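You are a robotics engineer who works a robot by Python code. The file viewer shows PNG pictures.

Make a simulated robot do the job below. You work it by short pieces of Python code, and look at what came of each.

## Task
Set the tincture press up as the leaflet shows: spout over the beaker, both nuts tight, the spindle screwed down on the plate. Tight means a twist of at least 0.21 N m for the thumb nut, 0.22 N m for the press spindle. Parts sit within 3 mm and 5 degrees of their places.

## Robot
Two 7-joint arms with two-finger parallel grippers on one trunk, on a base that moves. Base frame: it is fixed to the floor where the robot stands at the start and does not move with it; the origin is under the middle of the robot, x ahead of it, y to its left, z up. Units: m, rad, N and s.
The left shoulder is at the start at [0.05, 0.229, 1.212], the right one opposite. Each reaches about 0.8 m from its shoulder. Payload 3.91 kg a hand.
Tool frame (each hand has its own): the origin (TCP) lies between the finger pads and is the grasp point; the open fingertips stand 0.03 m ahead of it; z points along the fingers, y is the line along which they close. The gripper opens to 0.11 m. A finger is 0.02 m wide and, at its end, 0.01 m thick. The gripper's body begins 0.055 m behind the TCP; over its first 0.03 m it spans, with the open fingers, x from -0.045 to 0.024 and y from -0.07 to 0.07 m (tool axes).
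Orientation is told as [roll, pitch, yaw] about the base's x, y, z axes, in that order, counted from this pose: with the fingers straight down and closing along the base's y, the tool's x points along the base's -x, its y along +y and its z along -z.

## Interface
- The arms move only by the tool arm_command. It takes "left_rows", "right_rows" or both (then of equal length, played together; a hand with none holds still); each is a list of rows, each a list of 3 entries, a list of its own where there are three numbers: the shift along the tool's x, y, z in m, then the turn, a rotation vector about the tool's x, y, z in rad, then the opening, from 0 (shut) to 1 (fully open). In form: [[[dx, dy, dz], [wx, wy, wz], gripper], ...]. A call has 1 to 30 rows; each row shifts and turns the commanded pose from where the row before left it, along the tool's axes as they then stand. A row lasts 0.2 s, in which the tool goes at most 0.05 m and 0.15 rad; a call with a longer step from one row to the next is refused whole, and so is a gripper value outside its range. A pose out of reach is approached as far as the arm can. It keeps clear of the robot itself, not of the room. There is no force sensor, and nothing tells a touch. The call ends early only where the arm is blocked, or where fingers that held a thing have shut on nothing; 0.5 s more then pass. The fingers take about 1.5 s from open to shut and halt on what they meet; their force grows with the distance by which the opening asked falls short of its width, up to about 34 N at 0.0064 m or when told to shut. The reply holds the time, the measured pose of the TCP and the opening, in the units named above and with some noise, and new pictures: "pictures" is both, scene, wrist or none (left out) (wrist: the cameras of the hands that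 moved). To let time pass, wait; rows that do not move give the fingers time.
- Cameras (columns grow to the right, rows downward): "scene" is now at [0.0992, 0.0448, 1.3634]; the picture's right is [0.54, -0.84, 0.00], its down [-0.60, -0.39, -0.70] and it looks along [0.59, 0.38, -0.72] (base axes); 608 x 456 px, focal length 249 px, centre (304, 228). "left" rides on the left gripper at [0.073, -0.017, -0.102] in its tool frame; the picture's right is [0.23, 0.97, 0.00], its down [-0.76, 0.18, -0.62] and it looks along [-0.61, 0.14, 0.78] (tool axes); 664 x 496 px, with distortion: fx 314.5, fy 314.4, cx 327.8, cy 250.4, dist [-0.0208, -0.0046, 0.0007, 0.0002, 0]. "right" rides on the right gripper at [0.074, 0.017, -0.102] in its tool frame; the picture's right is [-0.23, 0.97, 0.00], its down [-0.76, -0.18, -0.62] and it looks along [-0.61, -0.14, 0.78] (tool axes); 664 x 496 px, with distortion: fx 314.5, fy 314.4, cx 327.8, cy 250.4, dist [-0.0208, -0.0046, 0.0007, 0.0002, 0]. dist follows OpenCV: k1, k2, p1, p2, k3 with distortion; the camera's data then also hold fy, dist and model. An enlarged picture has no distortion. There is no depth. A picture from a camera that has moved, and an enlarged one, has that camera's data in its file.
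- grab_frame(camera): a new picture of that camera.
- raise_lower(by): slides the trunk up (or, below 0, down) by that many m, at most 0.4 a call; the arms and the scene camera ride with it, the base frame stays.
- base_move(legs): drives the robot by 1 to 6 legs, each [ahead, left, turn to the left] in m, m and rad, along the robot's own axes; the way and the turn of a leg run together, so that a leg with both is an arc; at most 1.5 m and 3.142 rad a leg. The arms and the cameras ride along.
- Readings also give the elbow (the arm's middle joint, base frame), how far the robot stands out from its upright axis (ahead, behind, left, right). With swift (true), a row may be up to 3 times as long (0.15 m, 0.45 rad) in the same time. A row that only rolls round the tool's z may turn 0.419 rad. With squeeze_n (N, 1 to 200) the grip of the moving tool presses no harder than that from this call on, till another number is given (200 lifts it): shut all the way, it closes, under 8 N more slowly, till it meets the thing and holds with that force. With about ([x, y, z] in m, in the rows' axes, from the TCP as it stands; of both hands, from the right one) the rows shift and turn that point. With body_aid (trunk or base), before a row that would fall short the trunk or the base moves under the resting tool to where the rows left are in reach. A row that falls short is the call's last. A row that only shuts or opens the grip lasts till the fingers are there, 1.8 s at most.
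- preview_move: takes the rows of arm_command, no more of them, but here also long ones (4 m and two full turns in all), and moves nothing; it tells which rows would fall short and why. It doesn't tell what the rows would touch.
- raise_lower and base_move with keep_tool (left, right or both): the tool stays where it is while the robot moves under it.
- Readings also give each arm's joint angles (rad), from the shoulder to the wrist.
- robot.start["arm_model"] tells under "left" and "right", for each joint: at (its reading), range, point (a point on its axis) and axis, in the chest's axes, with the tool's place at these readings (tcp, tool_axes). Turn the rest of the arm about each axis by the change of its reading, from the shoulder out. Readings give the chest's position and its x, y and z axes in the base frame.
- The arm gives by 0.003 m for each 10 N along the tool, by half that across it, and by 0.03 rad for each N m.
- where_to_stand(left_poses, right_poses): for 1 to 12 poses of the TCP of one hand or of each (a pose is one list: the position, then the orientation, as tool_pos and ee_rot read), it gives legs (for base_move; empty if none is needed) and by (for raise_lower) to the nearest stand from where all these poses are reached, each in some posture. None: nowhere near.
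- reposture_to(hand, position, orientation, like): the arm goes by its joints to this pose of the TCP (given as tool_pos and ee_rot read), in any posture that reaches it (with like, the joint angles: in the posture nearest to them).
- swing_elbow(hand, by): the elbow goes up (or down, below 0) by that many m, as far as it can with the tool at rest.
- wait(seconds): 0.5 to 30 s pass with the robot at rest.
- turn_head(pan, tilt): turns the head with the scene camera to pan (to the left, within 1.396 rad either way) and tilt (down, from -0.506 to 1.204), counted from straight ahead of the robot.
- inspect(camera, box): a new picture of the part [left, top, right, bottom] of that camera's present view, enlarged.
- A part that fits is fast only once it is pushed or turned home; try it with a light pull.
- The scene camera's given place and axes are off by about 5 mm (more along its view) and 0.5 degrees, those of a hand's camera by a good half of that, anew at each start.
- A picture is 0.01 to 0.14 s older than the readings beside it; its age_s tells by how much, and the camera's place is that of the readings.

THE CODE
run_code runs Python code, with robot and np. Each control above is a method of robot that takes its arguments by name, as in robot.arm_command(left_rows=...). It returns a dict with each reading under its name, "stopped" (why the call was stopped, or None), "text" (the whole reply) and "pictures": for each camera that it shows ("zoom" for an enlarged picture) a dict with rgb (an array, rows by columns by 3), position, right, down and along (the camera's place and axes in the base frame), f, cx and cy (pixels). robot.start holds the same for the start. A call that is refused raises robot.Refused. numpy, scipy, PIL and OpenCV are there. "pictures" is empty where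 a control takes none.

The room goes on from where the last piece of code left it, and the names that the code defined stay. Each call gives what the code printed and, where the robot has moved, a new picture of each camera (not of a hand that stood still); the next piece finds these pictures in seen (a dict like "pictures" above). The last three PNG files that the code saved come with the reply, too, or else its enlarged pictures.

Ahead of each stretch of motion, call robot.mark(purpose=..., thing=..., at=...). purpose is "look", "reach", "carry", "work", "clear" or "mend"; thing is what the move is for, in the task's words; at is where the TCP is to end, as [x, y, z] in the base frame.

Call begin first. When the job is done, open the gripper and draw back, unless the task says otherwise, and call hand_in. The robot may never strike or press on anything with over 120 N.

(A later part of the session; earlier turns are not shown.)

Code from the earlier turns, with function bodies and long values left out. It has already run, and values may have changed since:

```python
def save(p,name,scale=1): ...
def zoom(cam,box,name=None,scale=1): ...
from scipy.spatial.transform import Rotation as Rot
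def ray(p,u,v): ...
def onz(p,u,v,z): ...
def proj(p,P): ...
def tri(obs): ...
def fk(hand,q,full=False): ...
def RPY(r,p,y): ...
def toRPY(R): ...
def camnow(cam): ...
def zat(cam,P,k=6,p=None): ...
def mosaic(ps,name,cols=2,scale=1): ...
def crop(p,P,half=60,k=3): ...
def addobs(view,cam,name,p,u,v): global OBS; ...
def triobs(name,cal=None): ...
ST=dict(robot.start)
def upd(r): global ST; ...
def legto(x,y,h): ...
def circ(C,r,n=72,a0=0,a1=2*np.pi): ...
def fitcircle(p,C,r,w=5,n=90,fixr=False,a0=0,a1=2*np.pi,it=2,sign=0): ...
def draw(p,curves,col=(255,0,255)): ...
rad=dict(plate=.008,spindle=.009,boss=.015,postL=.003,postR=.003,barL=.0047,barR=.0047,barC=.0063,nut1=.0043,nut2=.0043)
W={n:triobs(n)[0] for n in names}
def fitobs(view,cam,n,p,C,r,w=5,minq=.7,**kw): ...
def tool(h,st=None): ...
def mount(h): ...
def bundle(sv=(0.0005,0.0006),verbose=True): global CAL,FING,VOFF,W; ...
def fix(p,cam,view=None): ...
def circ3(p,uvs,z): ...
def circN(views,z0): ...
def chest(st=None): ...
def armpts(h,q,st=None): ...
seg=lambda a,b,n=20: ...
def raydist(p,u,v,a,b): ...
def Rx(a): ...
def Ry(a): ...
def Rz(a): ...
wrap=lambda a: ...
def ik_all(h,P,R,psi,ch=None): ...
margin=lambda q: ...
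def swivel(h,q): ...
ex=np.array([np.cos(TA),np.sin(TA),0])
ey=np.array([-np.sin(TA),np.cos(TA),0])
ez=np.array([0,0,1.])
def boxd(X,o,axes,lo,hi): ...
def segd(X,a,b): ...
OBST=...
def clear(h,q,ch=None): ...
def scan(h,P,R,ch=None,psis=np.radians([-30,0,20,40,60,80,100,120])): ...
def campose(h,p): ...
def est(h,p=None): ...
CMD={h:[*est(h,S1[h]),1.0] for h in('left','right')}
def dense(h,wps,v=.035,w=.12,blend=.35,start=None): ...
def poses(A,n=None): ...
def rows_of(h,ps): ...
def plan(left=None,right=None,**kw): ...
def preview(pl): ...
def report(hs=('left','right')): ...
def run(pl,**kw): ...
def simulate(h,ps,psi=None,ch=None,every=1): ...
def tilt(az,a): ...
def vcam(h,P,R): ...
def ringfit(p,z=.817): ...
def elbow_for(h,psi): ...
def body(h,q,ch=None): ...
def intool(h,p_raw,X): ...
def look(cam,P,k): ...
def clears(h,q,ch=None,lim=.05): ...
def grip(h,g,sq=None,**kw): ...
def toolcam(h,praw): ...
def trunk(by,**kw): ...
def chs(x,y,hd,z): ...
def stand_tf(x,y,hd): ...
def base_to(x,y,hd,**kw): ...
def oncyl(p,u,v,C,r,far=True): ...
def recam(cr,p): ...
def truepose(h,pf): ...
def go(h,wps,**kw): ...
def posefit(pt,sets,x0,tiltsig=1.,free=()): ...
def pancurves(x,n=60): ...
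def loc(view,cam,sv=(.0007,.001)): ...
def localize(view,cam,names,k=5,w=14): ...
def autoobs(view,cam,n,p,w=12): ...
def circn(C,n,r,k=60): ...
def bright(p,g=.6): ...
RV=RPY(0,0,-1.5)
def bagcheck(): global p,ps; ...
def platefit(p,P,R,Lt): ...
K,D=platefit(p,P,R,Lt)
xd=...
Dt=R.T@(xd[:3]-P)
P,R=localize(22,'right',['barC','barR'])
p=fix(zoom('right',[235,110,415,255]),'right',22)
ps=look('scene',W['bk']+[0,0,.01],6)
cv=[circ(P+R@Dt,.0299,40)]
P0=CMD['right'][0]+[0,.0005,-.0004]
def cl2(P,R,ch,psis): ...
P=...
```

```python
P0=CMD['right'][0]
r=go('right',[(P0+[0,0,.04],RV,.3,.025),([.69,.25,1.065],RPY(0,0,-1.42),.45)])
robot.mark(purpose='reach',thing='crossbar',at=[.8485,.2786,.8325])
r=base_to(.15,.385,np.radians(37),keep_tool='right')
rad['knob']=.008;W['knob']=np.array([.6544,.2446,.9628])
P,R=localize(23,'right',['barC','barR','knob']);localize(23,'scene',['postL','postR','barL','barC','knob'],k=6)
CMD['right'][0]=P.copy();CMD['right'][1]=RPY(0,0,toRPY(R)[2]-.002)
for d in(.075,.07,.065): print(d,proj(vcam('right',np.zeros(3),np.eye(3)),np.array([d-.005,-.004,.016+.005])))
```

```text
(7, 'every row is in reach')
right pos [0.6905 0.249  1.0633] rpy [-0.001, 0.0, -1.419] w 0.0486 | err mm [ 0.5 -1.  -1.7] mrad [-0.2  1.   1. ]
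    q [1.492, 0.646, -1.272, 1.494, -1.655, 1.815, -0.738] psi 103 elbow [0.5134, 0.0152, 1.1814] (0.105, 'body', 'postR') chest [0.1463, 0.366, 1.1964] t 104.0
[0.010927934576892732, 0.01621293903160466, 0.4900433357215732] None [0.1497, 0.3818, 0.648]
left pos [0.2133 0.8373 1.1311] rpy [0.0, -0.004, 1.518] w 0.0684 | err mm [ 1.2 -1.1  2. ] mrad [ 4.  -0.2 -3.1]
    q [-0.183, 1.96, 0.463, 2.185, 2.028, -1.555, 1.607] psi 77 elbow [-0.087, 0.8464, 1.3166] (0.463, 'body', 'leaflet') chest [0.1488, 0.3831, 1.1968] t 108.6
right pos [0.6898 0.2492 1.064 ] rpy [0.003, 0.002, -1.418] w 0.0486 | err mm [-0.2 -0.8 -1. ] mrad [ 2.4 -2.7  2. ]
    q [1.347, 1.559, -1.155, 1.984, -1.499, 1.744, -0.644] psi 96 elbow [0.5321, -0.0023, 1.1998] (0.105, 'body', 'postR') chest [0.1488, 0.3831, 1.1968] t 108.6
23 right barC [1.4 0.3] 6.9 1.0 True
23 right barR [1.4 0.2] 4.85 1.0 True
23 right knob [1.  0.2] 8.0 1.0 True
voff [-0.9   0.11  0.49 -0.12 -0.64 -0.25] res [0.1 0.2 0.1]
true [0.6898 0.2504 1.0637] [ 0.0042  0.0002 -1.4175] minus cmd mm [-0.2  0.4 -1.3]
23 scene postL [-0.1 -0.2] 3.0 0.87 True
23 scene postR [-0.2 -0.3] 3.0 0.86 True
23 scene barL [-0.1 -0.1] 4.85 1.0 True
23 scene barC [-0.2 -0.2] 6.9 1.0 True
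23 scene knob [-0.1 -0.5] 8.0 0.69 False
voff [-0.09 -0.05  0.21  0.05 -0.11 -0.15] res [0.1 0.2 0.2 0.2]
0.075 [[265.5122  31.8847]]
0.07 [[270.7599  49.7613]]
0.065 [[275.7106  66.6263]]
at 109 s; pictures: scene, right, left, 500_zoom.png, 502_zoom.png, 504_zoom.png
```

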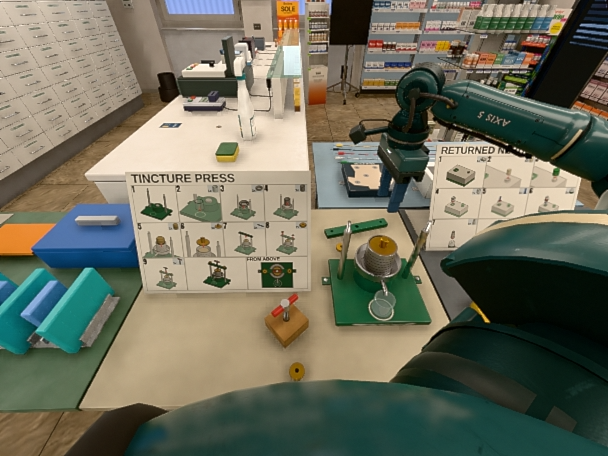

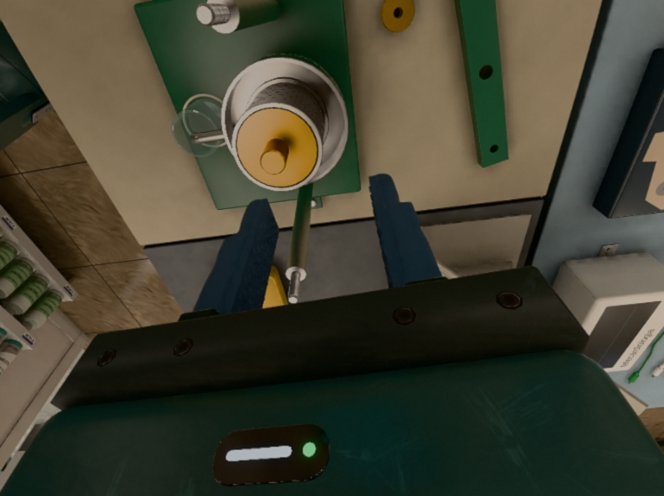

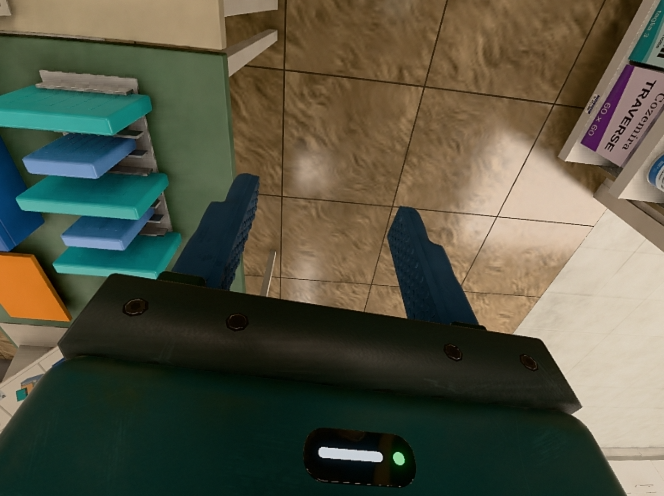

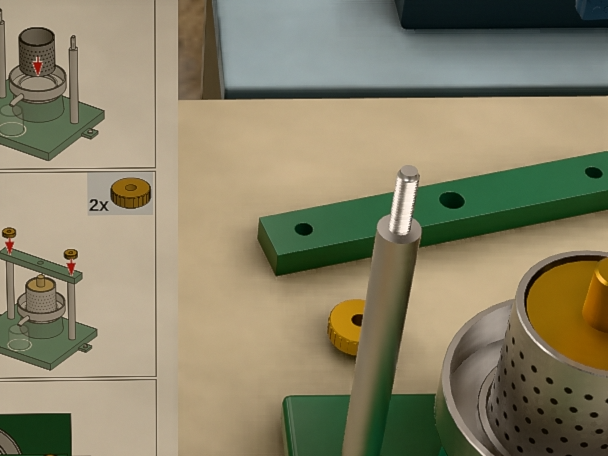

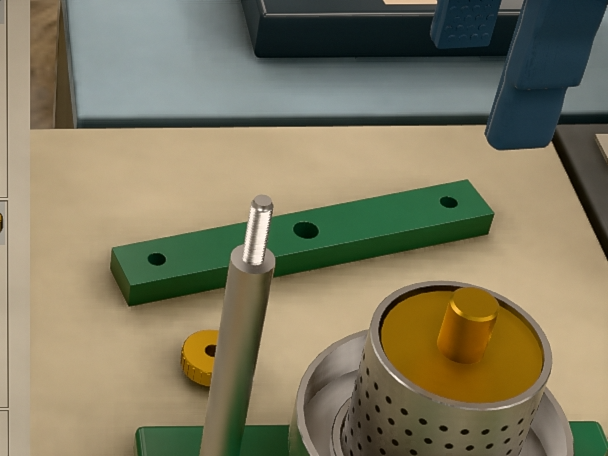

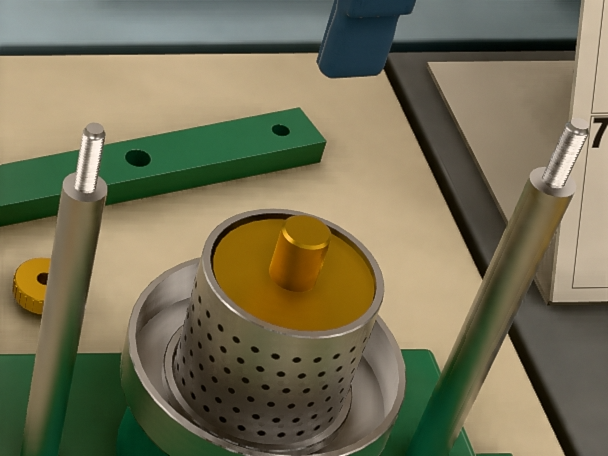

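```python
ub=(W['barL']-W['barR']);ub/=np.linalg.norm(ub);YB=np.arctan2(ub[1],ub[0])-np.pi;RBAR=RPY(0,0,YB-.003)
GBAR=W['barC']+.008*ub;GBAR[2]=.8326;print(GBAR,YB)
for z in(.93,.90,.87,.8326): print(z,cl2([*GBAR[:2],z],RBAR,None,(65,80,95,110)))
r=go('right',[([.82,.268,1.04],RPY(0,0,-1.3),.47),([*GBAR[:2],.93],RBAR,.47)],blend=.5)
```

```text
[0.8508 0.272  0.8326] -1.2462827367093126
0.93 [(65, [1.79, 1.08, -2.21, 1.17, 1.21, -1.24], (0.073, 'cam', 'leaflet')), (80, [1.5, 1.13, -1.74, 1.17, 1.35, -1.21], (0.073, 'cam', 'leaflet')), (95, [1.18, 1.12, -1.22, 1.17, 1.5, -1.22], (0.07, 'elbow', 'postR')), (110, [0.92, 1.04, -0.77, 1.17, 1.64, -1.26], (0.038, 'elbow', 'postR'))]
0.9 [(65, [1.67, 1.07, -2.14, 1.13, 1.17, -1.25], (0.083, 'cam', 'leaflet')), (80, [1.39, 1.11, -1.66, 1.13, 1.31, -1.22], (0.078, 'elbow', 'postR')), (95, [1.09, 1.09, -1.17, 1.13, 1.45, -1.24], (0.05, 'elbow', 'postR')), (110, [0.86, 1.01, -0.75, 1.13, 1.59, -1.28], (0.02, 'elbow', 'postR'))]
0.87 [(65, [1.55, 1.05, -2.06, 1.08, 1.13, -1.26], (0.081, 'body', 'stack')), (80, [1.29, 1.08, -1.6, 1.08, 1.26, -1.24], (0.058, 'elbow', 'postR')), (95, [1.02, 1.05, -1.13, 1.08, 1.4, -1.25], (0.03, 'elbow', 'postR')), (110, [0.81, 0.98, -0.74, 1.08, 1.53, -1.3], (0.003, 'elbow', 'postR'))]
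0.8326 [(65, [1.41, 1.01, -1.96, 1.01, 1.08, -1.29], (0.057, 'elbow', 'postR')), (80, [1.17, 1.03, -1.53, 1.01, 1.21, -1.27], (0.032, 'elbow', 'postR')), (95, [0.95, 1.0, -1.11, 1.01, 1.34, -1.29], (0.007, 'elbow', 'postR')), (110, [0.77, 0.92, -0.73, 1.01, 1.46, -1.33], (-0.019, 'elbow', 'postR'))]
(12, 'every row is in reach')
right pos [0.8501 0.2711 0.9303] rpy [0.0, 0.005, -1.249] w 0.0515 | err mm [-0.7 -0.9  0.3] mrad [4.7 1.6 0.3]
    q [1.176, 1.122, -1.218, 1.168, -1.717, 1.497, -1.225] psi 95 elbow [0.605, 0.1016, 1.1429] (0.07, 'elbow', 'postR') chest [0.1489, 0.3834, 1.1968] t 111.2
at 111 s; pictures: scene, right
```

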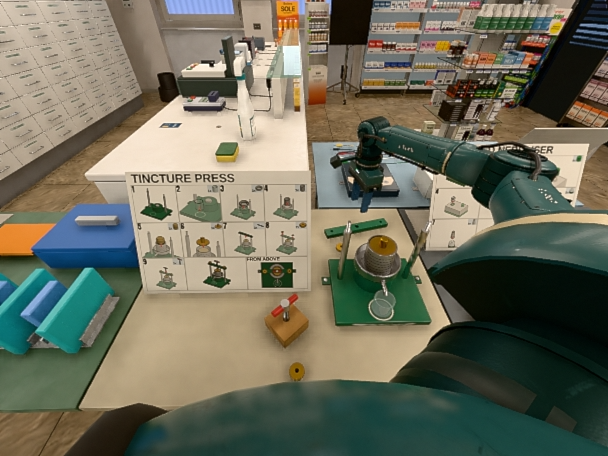

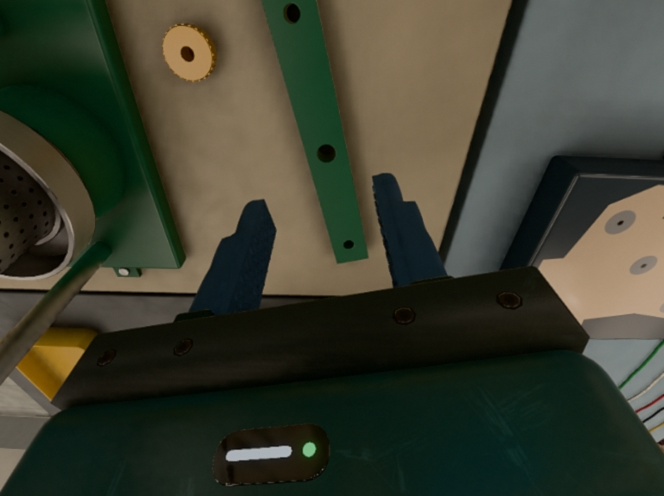

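```python
P,R=localize(24,'right',['barC','barR','barL','nut2'])
by,q=elbow_for('right',69);print(by,q)
r=upd(robot.swing_elbow(hand='right',by=float(by)));report(['right'])
assert np.degrees(swivel('right',ST['right_joint angles']))<76
r=go('right',[([*GBAR[:2],.858],RBAR,.47)],v=.03)
P,R=localize(25,'right',['barC','barL','nut2'])
```

```text
24 right barC [-1.4  1.8] 6.9 1.0 True
24 right barR [-1.4  2.2] 4.85 0.99 True
24 right barL [-1.3  1.4] 4.85 0.8 True
24 right nut2 [-0.9  1.5] 4.3 1.0 True
voff [ 1.13  1.73  0.14 -0.33  0.1   0.24] res [0.2 0.1 0.4 0.3]
true [0.8508 0.2711 0.9314] [ 0.001   0.0044 -1.2483] minus cmd mm [ 0.  -0.9  1.4]
0.0662945136776778 [ 1.7269  1.0973 -2.0968  1.1676 -1.3443  1.2468 -1.2302]
right pos [0.85   0.2712 0.9307] rpy [0.001, 0.005, -1.247] w 0.0515 | err mm [-0.8 -0.8  0.7] mrad [5.1 0.6 2.3]
    q [1.714, 1.107, -2.068, 1.169, -1.354, 1.255, -1.232] psi 70 elbow [0.6127, 0.1099, 1.2102] (0.074, 'cam', 'leaflet') chest [0.1489, 0.3834, 1.1966] t 112.9
(6, 'every row is in reach')
right pos [0.8498 0.2716 0.8566] rpy [0.006, 0.002, -1.249] w 0.0515 | err mm [-1.  -0.4 -1.4] mrad [ 3.8 -5.1  0.3]
    q [1.524, 1.04, -2.056, 1.07, -1.321, 1.094, -1.269] psi 64 elbow [0.6177, 0.13, 1.1772] (0.077, 'elbow', 'postR') chest [0.1489, 0.3834, 1.1966] t 114.3
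25 right barC [0.3 1.2] 6.9 0.94 True
25 right barL [0.1 1.3] 4.85 0.68 False
25 right nut2 [0.2 1.2] 4.3 1.0 True
voff [-0.34  0.85  0.72 -0.22 -0.03 -0.13] res [0.1 0.2]
true [0.8508 0.2715 0.8585] [ 0.0066  0.0004 -1.2485] minus cmd mm [-0.  -0.5  0.5]
at 114 s; pictures: scene, right, 521_zoom.png, 523_zoom.png, 525_zoom.png
```

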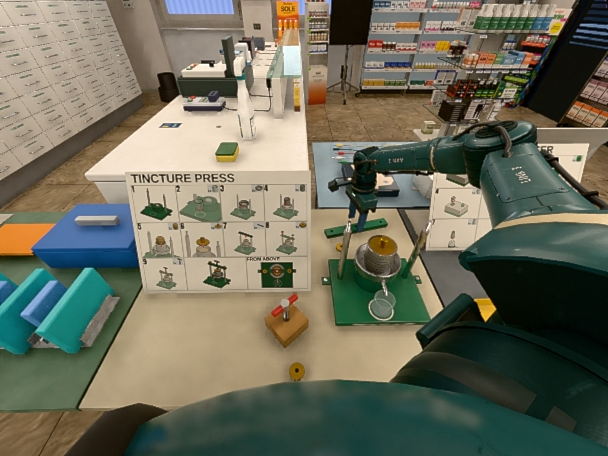

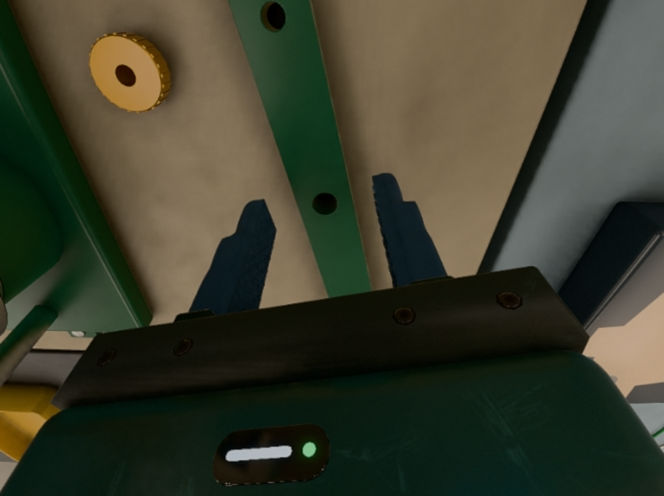

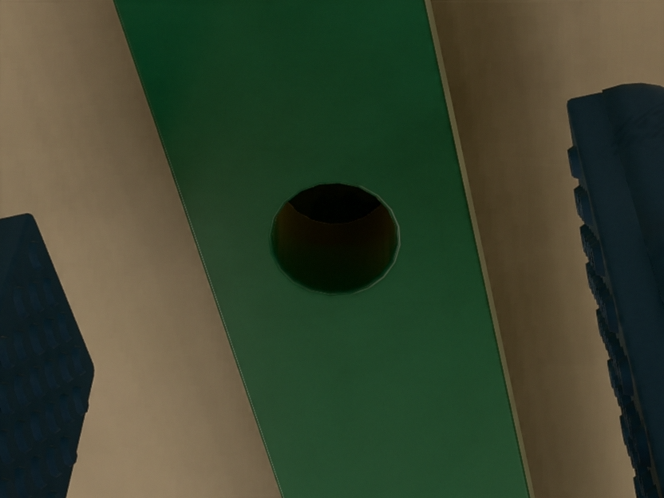

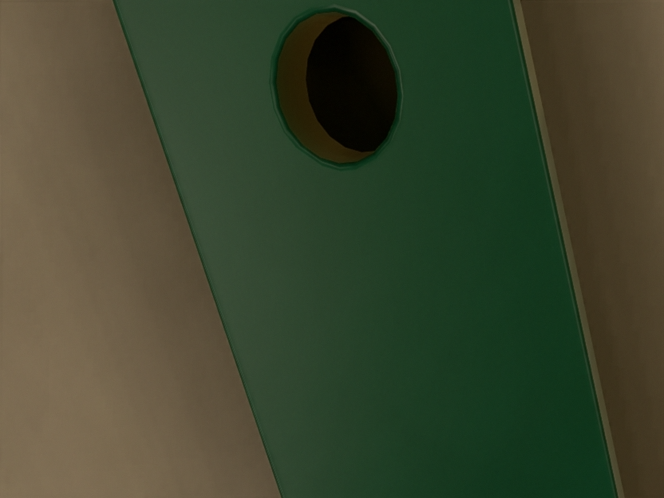

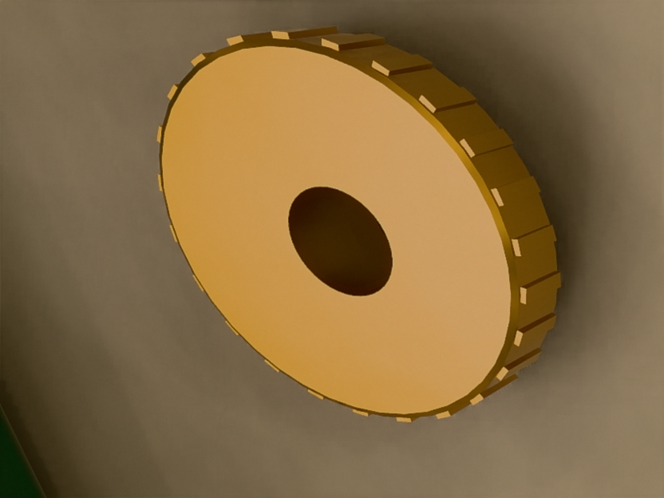

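```python
pn=fix(look('right',W['nut2'],5)['raw'],'right',25)
print('nut r',fitcircle(pn,W['nut2'],.0148,5),'side bottom',oncyl(pn,510,137,W['nut2'],.0155,False),oncyl(pn,548,212,W['nut2'],.0155,False))
r=go('right',[([*GBAR[:2],.8328],RBAR,.42)],v=.015)
r=grip('right',0.,200)
P,R=localize(26,'right',['nut2'])
BL0=fix(zoom('right',[215,0,326,83]),'right',26);BC0=fix(zoom('right',[268,185,379,268]),'right',26)
mosaic([draw(bright(BL0),[circ(W['barL'],.00485,24)]),draw(bright(BC0),[circ(W['barC'],.0069,24)])],'a.png')
Pg,Rg=P,R
```

```text
nut r (array([0.7627, 0.3192, 0.8155]), np.float64(0.014487396882254738), 0.9777777777777777) side bottom [0.7758 0.3276 0.8064] [0.778  0.3218 0.8066]
(5, 'every row is in reach')
right pos [0.8517 0.2715 0.8338] rpy [0.008, 0.004, -1.249] w 0.046 | err mm [ 0.9 -0.5  1. ] mrad [ 6.3 -6.3  0.3]
    q [1.475, 0.997, -2.093, 1.012, -1.267, 1.03, -1.299] psi 60 elbow [0.6236, 0.1395, 1.1716] (0.066, 'elbow', 'postR') chest [0.1476, 0.3839, 1.1984] t 115.6
right pos [0.8515 0.2716 0.8338] rpy [0.006, 0.004, -1.247] w 0.0302 | err mm [ 0.7 -0.4  1. ] mrad [ 5.7 -4.4  2.3]
    q [1.475, 0.997, -2.093, 1.012, -1.267, 1.03, -1.3] psi 60 elbow [0.6236, 0.1395, 1.1716] (0.066, 'elbow', 'postR') chest [0.1475, 0.384, 1.1984] t 116.4
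26 right nut2 [0.3 0.8] 4.3 1.0 True
voff [-0.11  0.73  0.19 -0.14  0.01 -0.1 ] res [0.1]
true [0.8513 0.2719 0.8333] [ 0.0061  0.0032 -1.2475] minus cmd mm [ 0.5 -0.1  0.5]
at 116 s; pictures: scene, right, a.png
```

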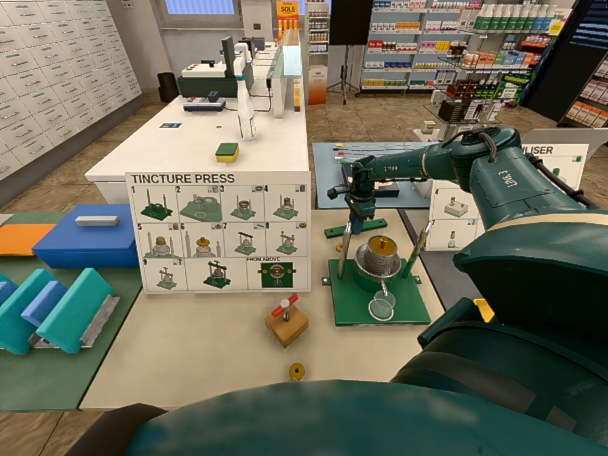

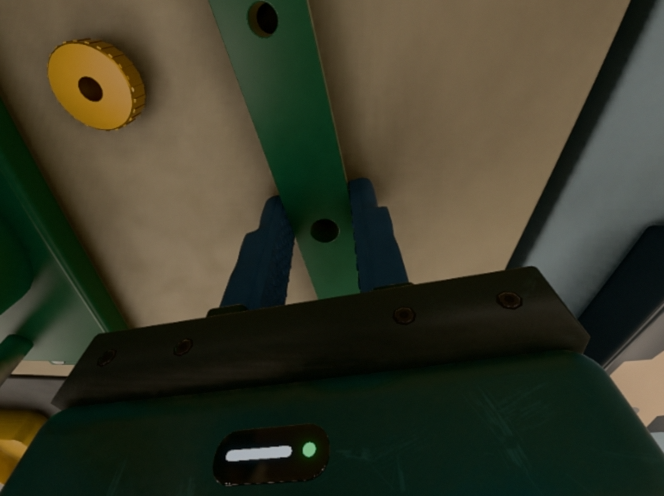

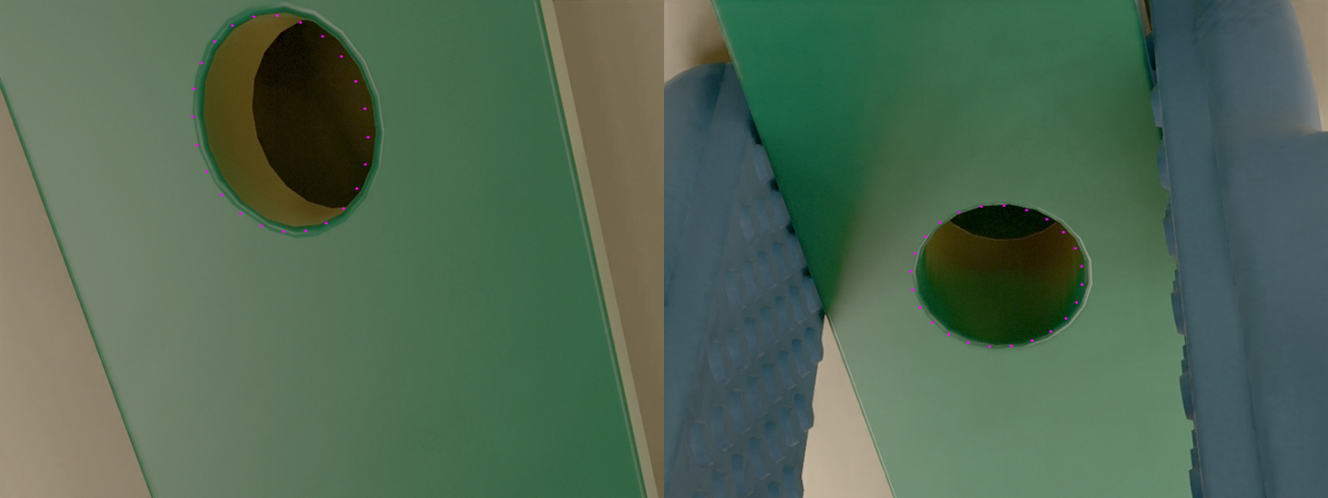

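```python
def holes(pL,pC,zL,zC):
    a=fitcircle(pL,onz(pL,288,121,zL),.0048,8,it=3);b=fitcircle(pC,onz(pC,339,278,zC),.0068,6,it=3);print(a,b,np.linalg.norm(a[0]-b[0]));return a[0],b[0]
hL,hC=holes(BL0,BC0,.8163,.8163);HL=Rg.T@(hL-Pg);HC=Rg.T@(hC-Pg);HN=Rg.T@ez;print(HL,HC,HN)
up=W['postL']-W['postR'];up[2]=0;up/=np.linalg.norm(up);uh=(HL-HC)/np.linalg.norm(HL-HC)
RT=np.stack([up,np.cross(ez,up),ez],1)@np.stack([uh,np.cross(HN,uh),HN],1).T;RT=Rot.from_matrix(RT).as_matrix();print(toRPY(RT))
e=toRPY(RT);RTc=RPY(0,e[1]-.002,e[2]-.002)
AX=(W['postL']+W['postR'])/2
GT=AX+[0,0,.0195]-RT@HC;print(GT)
robot.mark(purpose='carry',thing='crossbar',at=[float(GT[0]),float(GT[1]),float(GT[2]-.033)])
r=go('right',[([.848,.271,.92],RBAR,0.,.025),([.765,.26,1.07],RPY(0,0,-1.4)),([GT[0]+.01,GT[1],1.075],RTc),(GT+[0,0,.01],RTc,None,.012),(GT,RTc,None,.008)],blend=.5)
def barlook(view):
    global pL,pC,sL,sR
    pL=fix(zoom('right',[215,0,326,83]),'right',view);pC=fix(zoom('right',[268,185,379,268]),'right',view)
    sL=look('scene',W['postL'],6);sR=look('scene',W['postR'],6)
    P,R=truepose('right',pL)
    cv=[circ(P+R@HL,.0048,16),circ(P+R@HC,.0068,16),circ(P+R@(2*HC-HL),.0048,16),circ(W['postL'],.003,16),circ(W['postR'],.003,16)]
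    mosaic([draw(bright(pL),cv),draw(bright(pC),cv),draw(crop(sL,W['postL'],80,3),cv),draw(crop(sR,W['postR'],80,3),cv)],'a.png')
barlook(None)
```

```text
(array([0.8268, 0.3453, 0.8163]), np.float64(0.005006889928105354), 0.7) (array([0.8539, 0.2645, 0.8163]), np.float64(0.006933652637459401), 0.7666666666666667) 0.08517976475475832
[ 0.0773 -0.      0.0172] [-0.0079 -0.      0.0169] [ 0.0032  0.0061 -1.    ]
[ 0.0061  0.0032 -1.5023]
[0.6541 0.2528 1.0502]
(19, 'every row is in reach')
right pos [0.6549 0.2519 1.0486] rpy [0.007, 0.004, -1.504] w 0.0302 | err mm [ 0.8 -0.9 -1.6] mrad [ 3.2 -6.8  0.2]
    q [2.039, 1.625, -1.874, 2.135, -1.508, 1.714, -0.473] psi 96 elbow [0.5195, -0.0128, 1.1935] (0.096, 'body', 'postR') chest [0.148, 0.3839, 1.1984] t 120.5
at 121 s; pictures: scene, right, a.png
```

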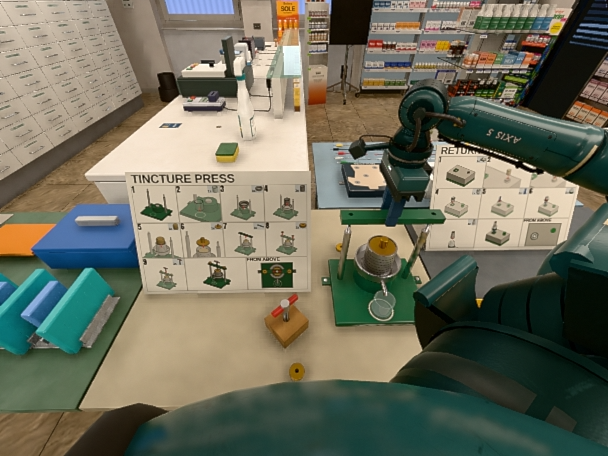

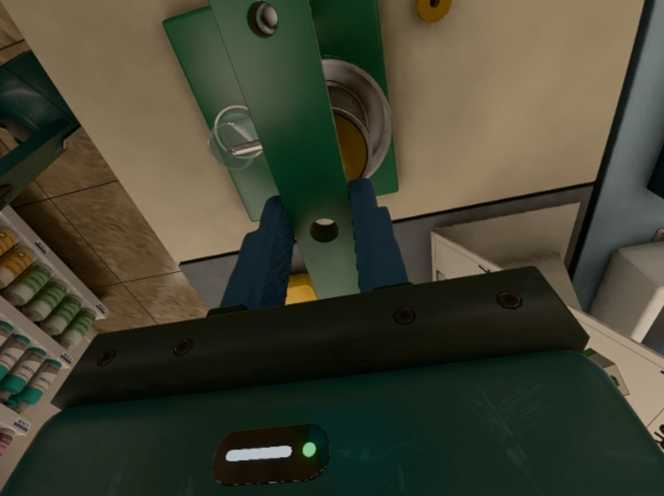

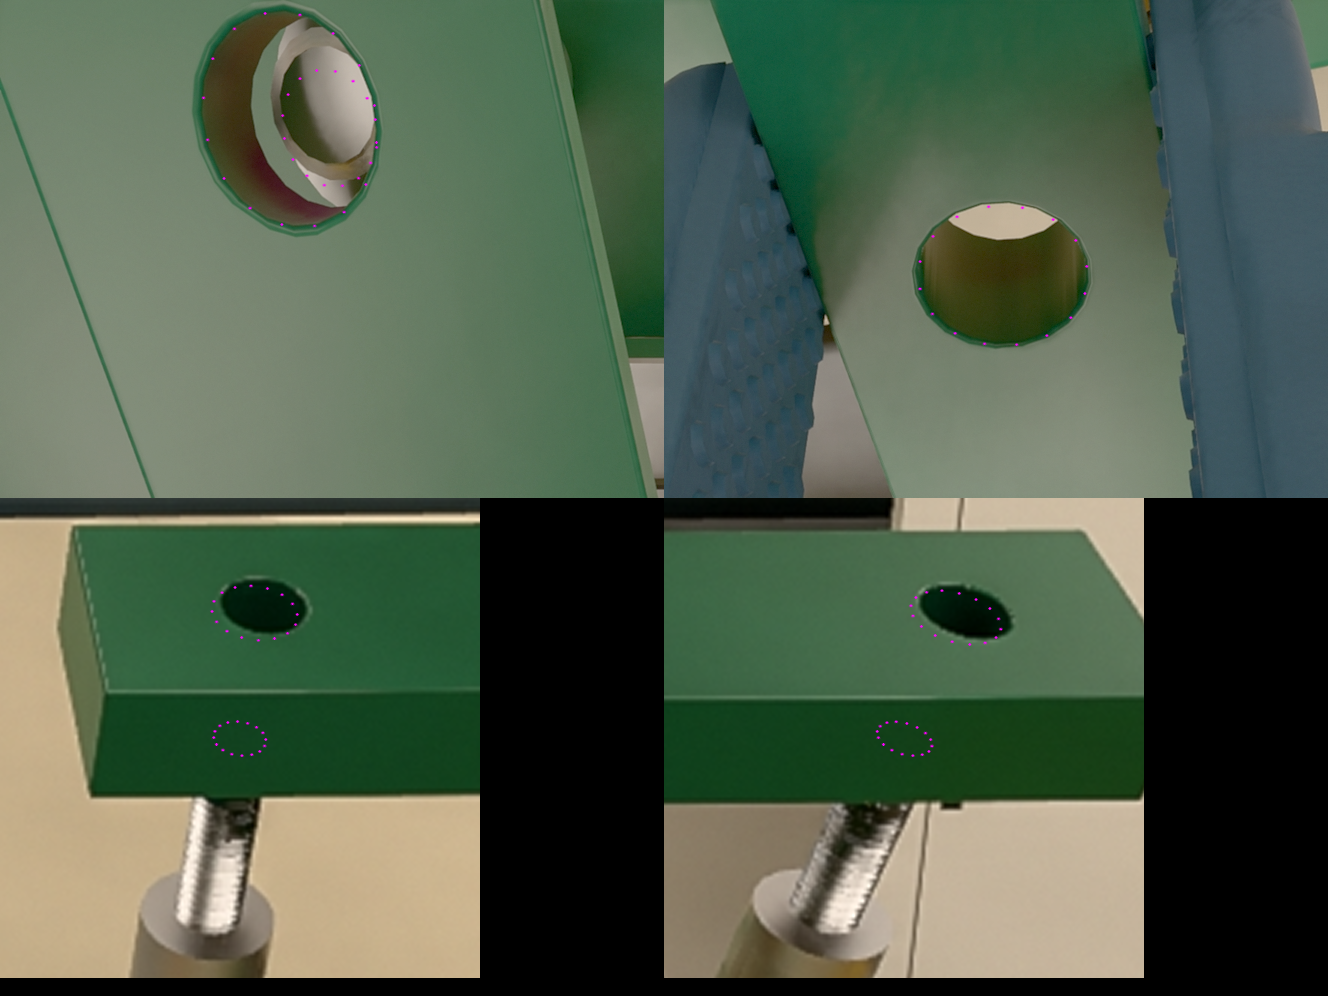

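```python
C,rr,q=fitcircle(pL,onz(pL,328,105,1.0137),.003,5,fixr=True);print(C,rr,q,proj(pL,C))
raw=recam(pL,camnow('right'));addobs(27,'right','postL',raw,*proj(pL,C)[0])
P,R=localize(27,'right',['nut2'])
for n,H in(('postL',HL),('postR',HL+(HC-HL)*.17/np.linalg.norm(HC-HL))): print(n,np.round((P+R@(H-.016*HN)-W[n])*1e3,2))
for n,s_,uv in(('postL',sL,(263,108)),('postR',sR,(301,114))):
    c=crop(s_,W[n],80,3);z=(P+R@HC)[2];f=fitcircle(c,onz(c,*uv,z),.0047,5);print(n,np.round((f[0]-W[n])*1e3,2),f[1:])
for n,s_,uv in(('postL',sL,(206,418)),('postR',sR,(157,416))):
    c=crop(s_,W[n],80,3);f=fitcircle(c,onz(c,*uv,.9857),.008,4);print(n,np.round((f[0]-W[n])*1e3,2),f[1:])
```

```text
[0.649  0.3309 1.0137] 0.003 0.8333333333333334 [[327.614 105.873]]
27 right nut2 [0.1 1.4] 4.3 0.66 False
voff [ 0.02  0.99  0.56 -0.22  0.03 -0.02] res [0.2]
true [0.6546 0.252  1.0489] [ 0.0072  0.0059 -1.502 ] minus cmd mm [ 0.5 -0.8 -1.3]
postL [ 0.53 -0.49  2.5 ]
postR [ 0.58 -0.64  1.91]
postL [ 2.01 -0.52 18.28] (np.float64(0.0048191746515103585), 1.0)
postR [ 1.27 -1.   18.13] (np.float64(0.004870277103995469), 0.9)
postL [ -0.28   0.31 -27.96] (np.float64(0.007958059109028668), 0.8111111111111111)
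postR [ -0.13   0.15 -28.11] (np.float64(0.007957633008513097), 0.8444444444444444)
at 121 s; pictures: 548_zoom.png
```

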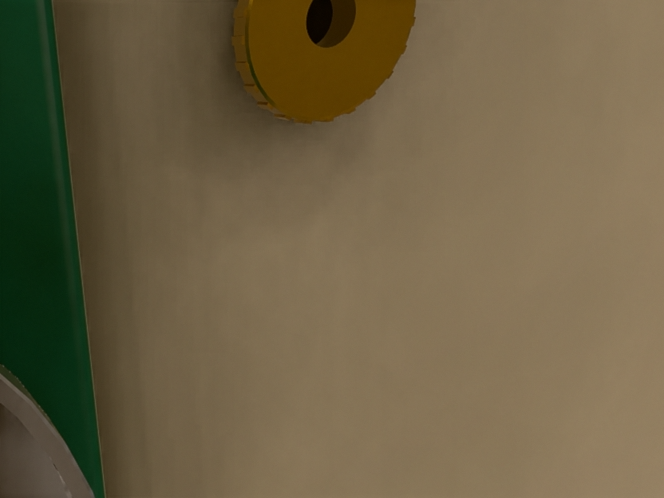

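```python
P0=CMD['right'][0]+[-.0005,.0005,0];Rc_=CMD['right'][1]
r=run({'right':[(P0-[0,0,z],Rc_,0.) for z in(.0003,.0015,.004,.007)]})
P,R=est('right');print((P-CMD['right'][0])*1e3)
if (P-CMD['right'][0])[2]<.001:
    r=go('right',[(P0-[0,0,.0315],Rc_,0.)],v=.007)
P,R=est('right');print((P-CMD['right'][0])*1e3,P+R@(HC-.016*HN))
barlook(None)
```

```text
right pos [0.654  0.253  1.0419] rpy [0.007, 0.007, -1.503] w 0.0302 | err mm [ 0.4 -0.3 -1.3] mrad [ 6.2 -6.6  1.2]
    q [2.021, 1.627, -1.885, 2.142, -1.52, 1.689, -0.469] psi 95 elbow [0.5195, -0.0128, 1.1935] (0.09, 'body', 'postR') chest [0.1481, 0.3839, 1.1984] t 121.8
[ 0.4903  0.4403 -1.033 ]
(7, 'every row is in reach')
right pos [0.6531 0.2522 1.0174] rpy [0.007, 0.003, -1.504] w 0.0302 | err mm [-0.5 -1.1 -1.3] mrad [ 2.2 -6.9  0.2]
    q [1.967, 1.632, -1.916, 2.147, -1.567, 1.62, -0.469] psi 93 elbow [0.5168, -0.0114, 1.1893] (0.07, 'body', 'postR') chest [0.148, 0.3838, 1.1984] t 123.4
[ 0.0846  0.4383 -0.3202] [0.6543 0.246  0.9854]
at 123 s; pictures: scene, right, a.png
```

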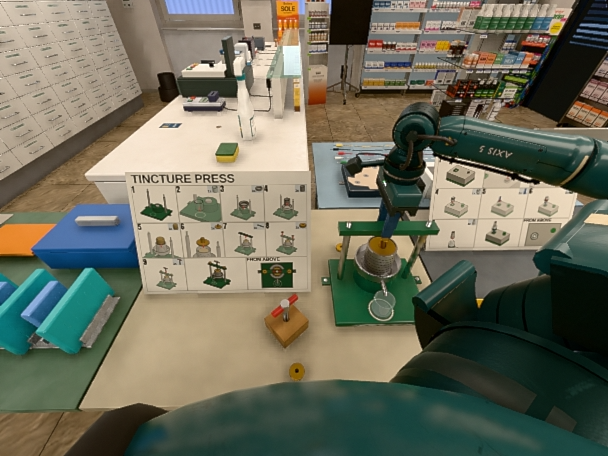

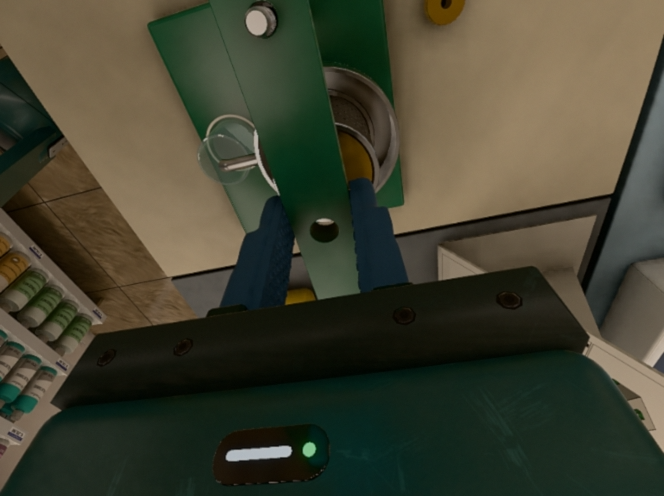

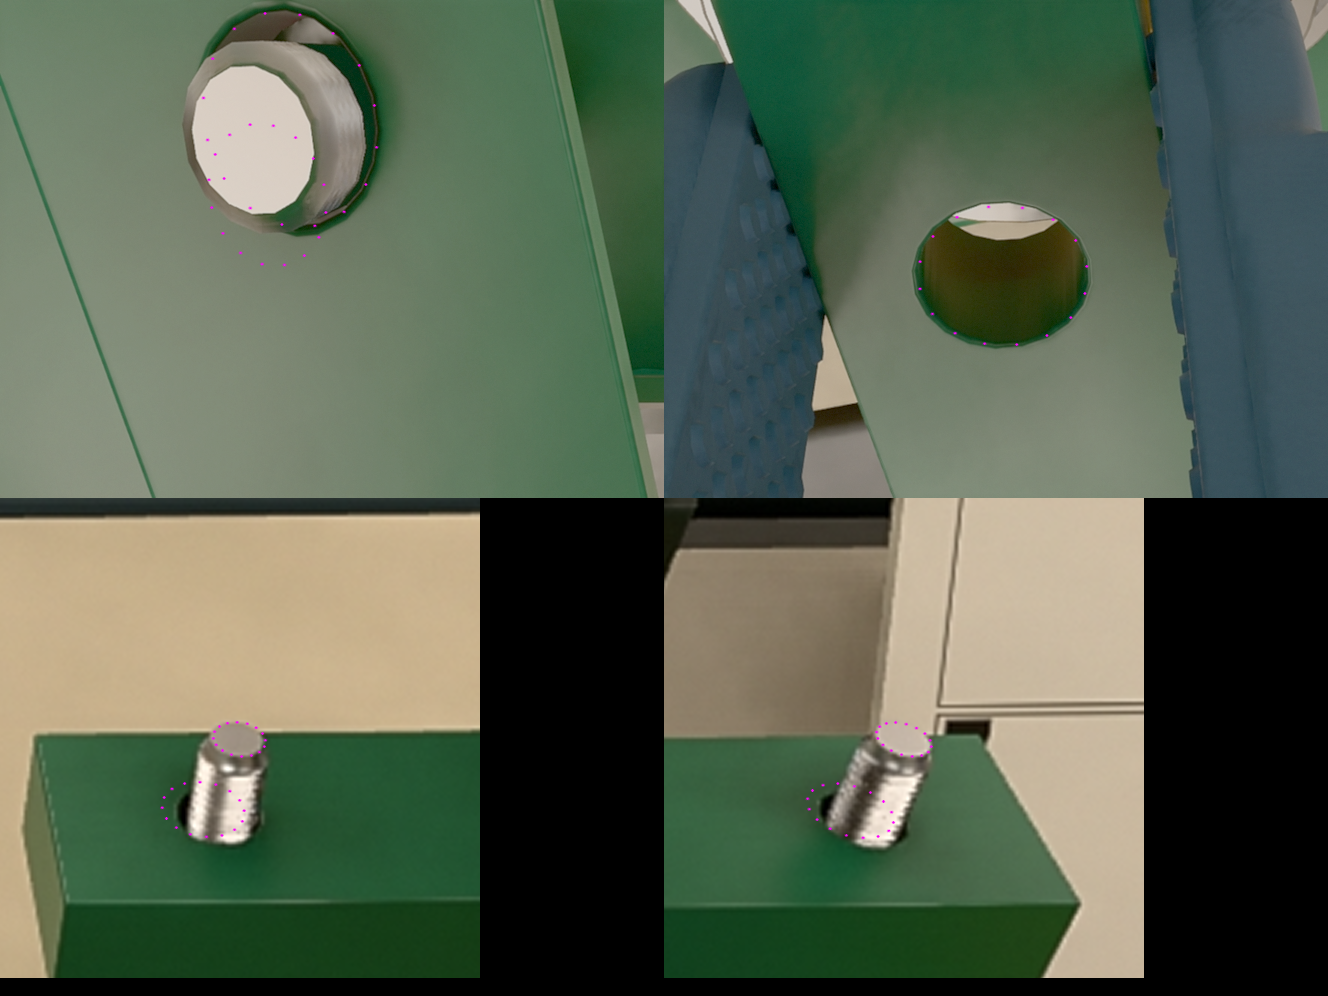

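```python
robot.mark(purpose='clear',thing='crossbar',at=[.67,.26,1.06])
P0=CMD['right'][0].copy()
r=run({'right':[(P0+[0,-.0003,-.0003],Rc_,.44)]})
OBST['bar']=lambda X:boxd(X,AX,[ex,ey,ez],[-.015,-.105,-.028],[.015,.105,-.012])
RN2=RPY(0,0,-2.55);GN2=np.array([*W['nut2'][:2],.8335])
for z in(1.0,.93,.87,.8335): print(z,cl2([*GN2[:2],z],RN2,None,(55,70,85)))
wps=[(P0+[0.003,0,.04],Rc_,.44,.025),([.755,.30,1.04],RPY(0,0,-2.3),.46),([*GN2[:2],.98],RN2,.46),([*GN2[:2],.90],RN2,.46,.03)]
pl=plan(right=wps,blend=.5);print(preview(pl));simulate('right',pl['right'],psi=85,every=2)
```

```text
right pos [0.6521 0.2534 1.0172] rpy [0.007, 0.003, -1.504] w 0.0491 | err mm [-1.5  0.4 -1.2] mrad [ 2.2 -6.9  0.2]
    q [1.963, 1.632, -1.916, 2.149, -1.569, 1.616, -0.469] psi 92 elbow [0.5168, -0.0114, 1.1893] (0.07, 'body', 'postR') chest [0.1476, 0.384, 1.1984] t 124.3
1.0 [(55, [2.39, 0.99, -2.76, 1.64, 1.12, 0.35], (0.036, 'body', 'leaflet')), (70, [2.18, 1.15, -2.4, 1.64, 1.3, 0.41], (0.036, 'body', 'leaflet')), (85, [1.73, 1.25, -1.79, 1.64, 1.49, 0.44], (0.036, 'body', 'leaflet'))]
0.93 [(55, [2.14, 1.03, -2.64, 1.61, 1.01, 0.39], (0.035, 'body', 'leaflet')), (70, [1.87, 1.17, -2.22, 1.61, 1.2, 0.43], (0.035, 'body', 'leaflet')), (85, [1.39, 1.23, -1.58, 1.61, 1.39, 0.44], (0.035, 'body', 'leaflet'))]
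0.87 [(55, [1.88, 1.03, -2.5, 1.54, 0.93, 0.41], (0.031, 'body', 'stack')), (70, [1.59, 1.15, -2.04, 1.54, 1.11, 0.44], (0.031, 'body', 'stack')), (85, [1.14, 1.18, -1.44, 1.54, 1.3, 0.42], (0.031, 'body', 'stack'))]
0.8335 [(55, [1.72, 1.02, -2.4, 1.47, 0.89, 0.41], (0.03, 'body', 'stack')), (70, [1.43, 1.12, -1.94, 1.47, 1.07, 0.43], (0.03, 'body', 'stack')), (85, [1.02, 1.13, -1.38, 1.47, 1.24, 0.41], (0.02, 'elbow', 'postR'))]
(18, 'every row is in reach')
0 [0.654 0.253 1.019] [ 0.54  1.68 -0.55  2.14 -1.5   1.51 -0.48] 0.38 (0.071, 'body', 'postR')
2 [0.656 0.254 1.038] [ 0.4   1.7  -0.37  2.12 -1.45  1.53 -0.48] 0.39 (0.086, 'body', 'postR')
4 [0.673 0.261 1.054] [ 0.01  1.71  0.05  2.05 -1.41  1.56 -0.38] 0.45 (0.098, 'body', 'postL')
6 [0.701 0.274 1.05 ] [-0.55  1.73  0.6   1.93 -1.43  1.56 -0.18] 0.45 (0.086, 'body', 'postL')
8 [0.729 0.288 1.045] [-0.94  1.78  0.97  1.81 -1.45  1.56  0.01] 0.21 (0.085, 'body', 'postL')
10 [0.752 0.302 1.028] [-1.21  1.84  1.2   1.7  -1.48  1.53  0.2 ] -0.06 (0.07, 'body', 'leaflet')
12 [0.761 0.316 0.98 ] [-1.51  1.88  1.41  1.64 -1.56  1.46  0.39] -0.36 (0.039, 'body', 'leaflet')
14 [0.763 0.319 0.927] [-1.77  1.91  1.57  1.6  -1.64  1.38  0.44] -0.62 (0.035, 'body', 'leaflet')
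16 [0.763 0.319 0.901] [-1.88  1.93  1.64  1.58 -1.68  1.35  0.43] -0.73 (0.037, 'body', 'leaflet')
17 [0.763 0.319 0.9  ] [-1.89  1.93  1.64  1.58 -1.69  1.34  0.43] -0.73 (0.037, 'body', 'leaflet')
at 124 s; pictures: scene, right
```

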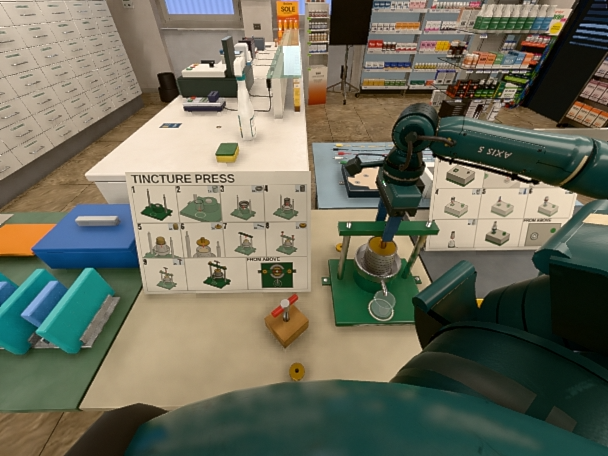

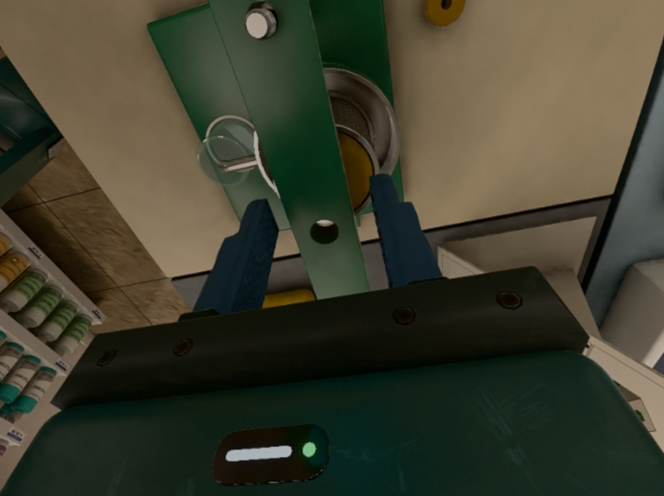

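```python
robot.mark(purpose='reach',thing='thumb nut',at=[float(v) for v in GN2])
wps[-1]=([*GN2[:2],.885],RN2,.46,.03)
r=go('right',wps,blend=.5)
P,R=localize(28,'right',['nut2'])
psi=np.degrees(swivel('right',ST['right_joint angles']));print(cl2(GN2,RN2,None,(psi,psi+5)))
```

```text
(18, 'every row is in reach')
right pos [0.7627 0.3185 0.883 ] rpy [0.001, 0.004, -2.55] w 0.0491 | err mm [-0.  -0.7 -2. ] mrad [ 1.4 -3.9 -0. ]
    q [1.642, 1.164, -2.066, 1.566, -1.539, 1.138, 0.442] psi 71 elbow [0.6043, 0.0941, 1.198] (0.033, 'body', 'stack') chest [0.1493, 0.3835, 1.1961] t 128.2
28 right nut2 [-1.1  0.9] 4.3 1.0 True
voff [ 1.16 -0.6  -0.1   0.19  0.23  0.06] res [0.2]
true [0.7638 0.3185 0.8842] [ 0.      0.0035 -2.5476] minus cmd mm [ 1.  -0.7 -0.8]
[(np.float64(70.63152533127973), [1.42, 1.12, -1.93, 1.48, 1.08, 0.44], (0.03, 'body', 'stack')), (np.float64(75.63152533127973), [1.29, 1.14, -1.74, 1.48, 1.13, 0.43], (0.03, 'body', 'stack'))]
at 128 s; pictures: scene, right, 567_zoom.png
```

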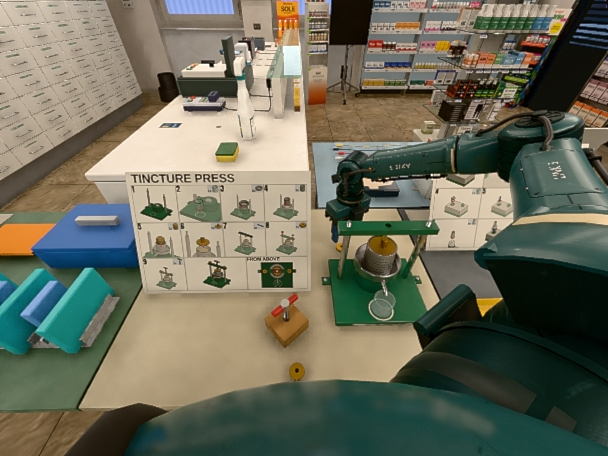

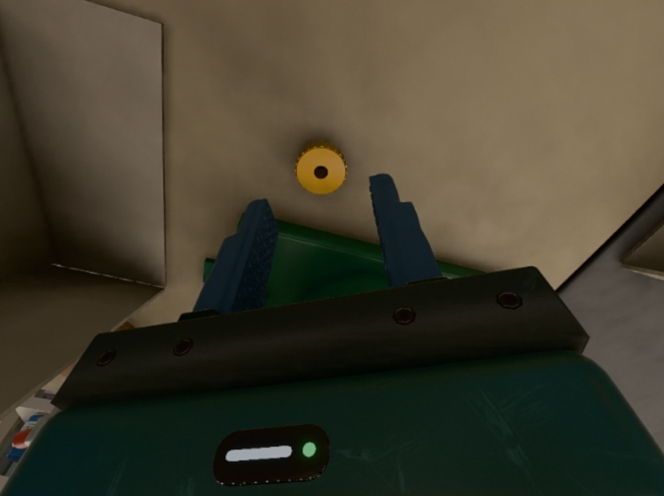

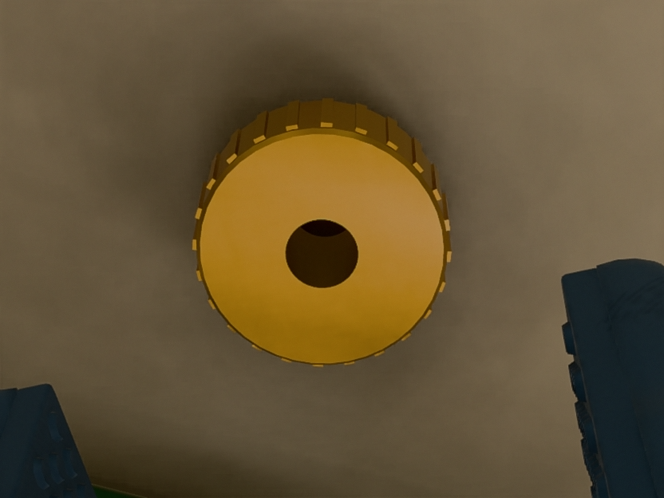

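```python
r=go('right',[(GN2+[-.0008,.0006,.0003],RN2,.42)],v=.02)
r=grip('right',0.,25)
def nutfit(z,show=True):
    global pn
    pn=fix(zoom('right',[265,170,376,253]),'right');P,R=truepose('right',pn)
    best=None
    for dx in(0,.0015,-.0015,.003,-.003):
        C0=P+R@np.array([dx,0,P[2]-z]);C0[2]=z
        f=fitcircle(pn,C0,.0043,12,it=3,sign=1)
        if best is None or f[2]>best[2]: best=f
        if f[2]>.9: break
    g=fitcircle(pn,best[0],.0145,5,it=3)
    o=pn['position'];Cc=o+(best[0]-o)*.0145/g[1]
    print('hole',R.T@(best[0]-P),best[1:],'top',R.T@(g[0]-P),g[1:],'by size',R.T@(Cc-P))
    if show: save(draw(pn,[circ(best[0],best[1],24),circ(g[0],g[1],40)]),'a.png')
    return R.T@(best[0]-P),R.T@(Cc-P),R.T@ez
N1,N2,Nn=nutfit(.8155)
```

```text
(6, 'every row is in reach')
right pos [0.7632 0.3198 0.8318] rpy [0.001, 0.004, -2.55] w 0.0459 | err mm [ 1.3 -0.  -2. ] mrad [ 1.4 -3.9 -0. ]
    q [1.52, 1.101, -2.075, 1.484, -1.545, 1.018, 0.435] psi 66 elbow [0.6106, 0.1099, 1.1785] (0.03, 'body', 'stack') chest [0.1493, 0.3835, 1.1961] t 129.8
right pos [0.7632 0.3199 0.8318] rpy [0.001, 0.004, -2.55] w 0.0294 | err mm [ 1.3  0.1 -2. ] mrad [ 1.4 -3.9 -0. ]
    q [1.518, 1.101, -2.075, 1.482, -1.545, 1.016, 0.435] psi 66 elbow [0.6106, 0.1099, 1.1785] (0.03, 'body', 'stack') chest [0.1493, 0.3835, 1.1961] t 131.2
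hole [-0.001  -0.0002  0.0181] (np.float64(0.004366207567642087), 1.0) top [-0.0011 -0.0002  0.0181] (np.float64(0.014550173284139677), 0.7555555555555555) by size [-0.0008 -0.0001  0.0176]
at 131 s; pictures: scene, right, a.png
```

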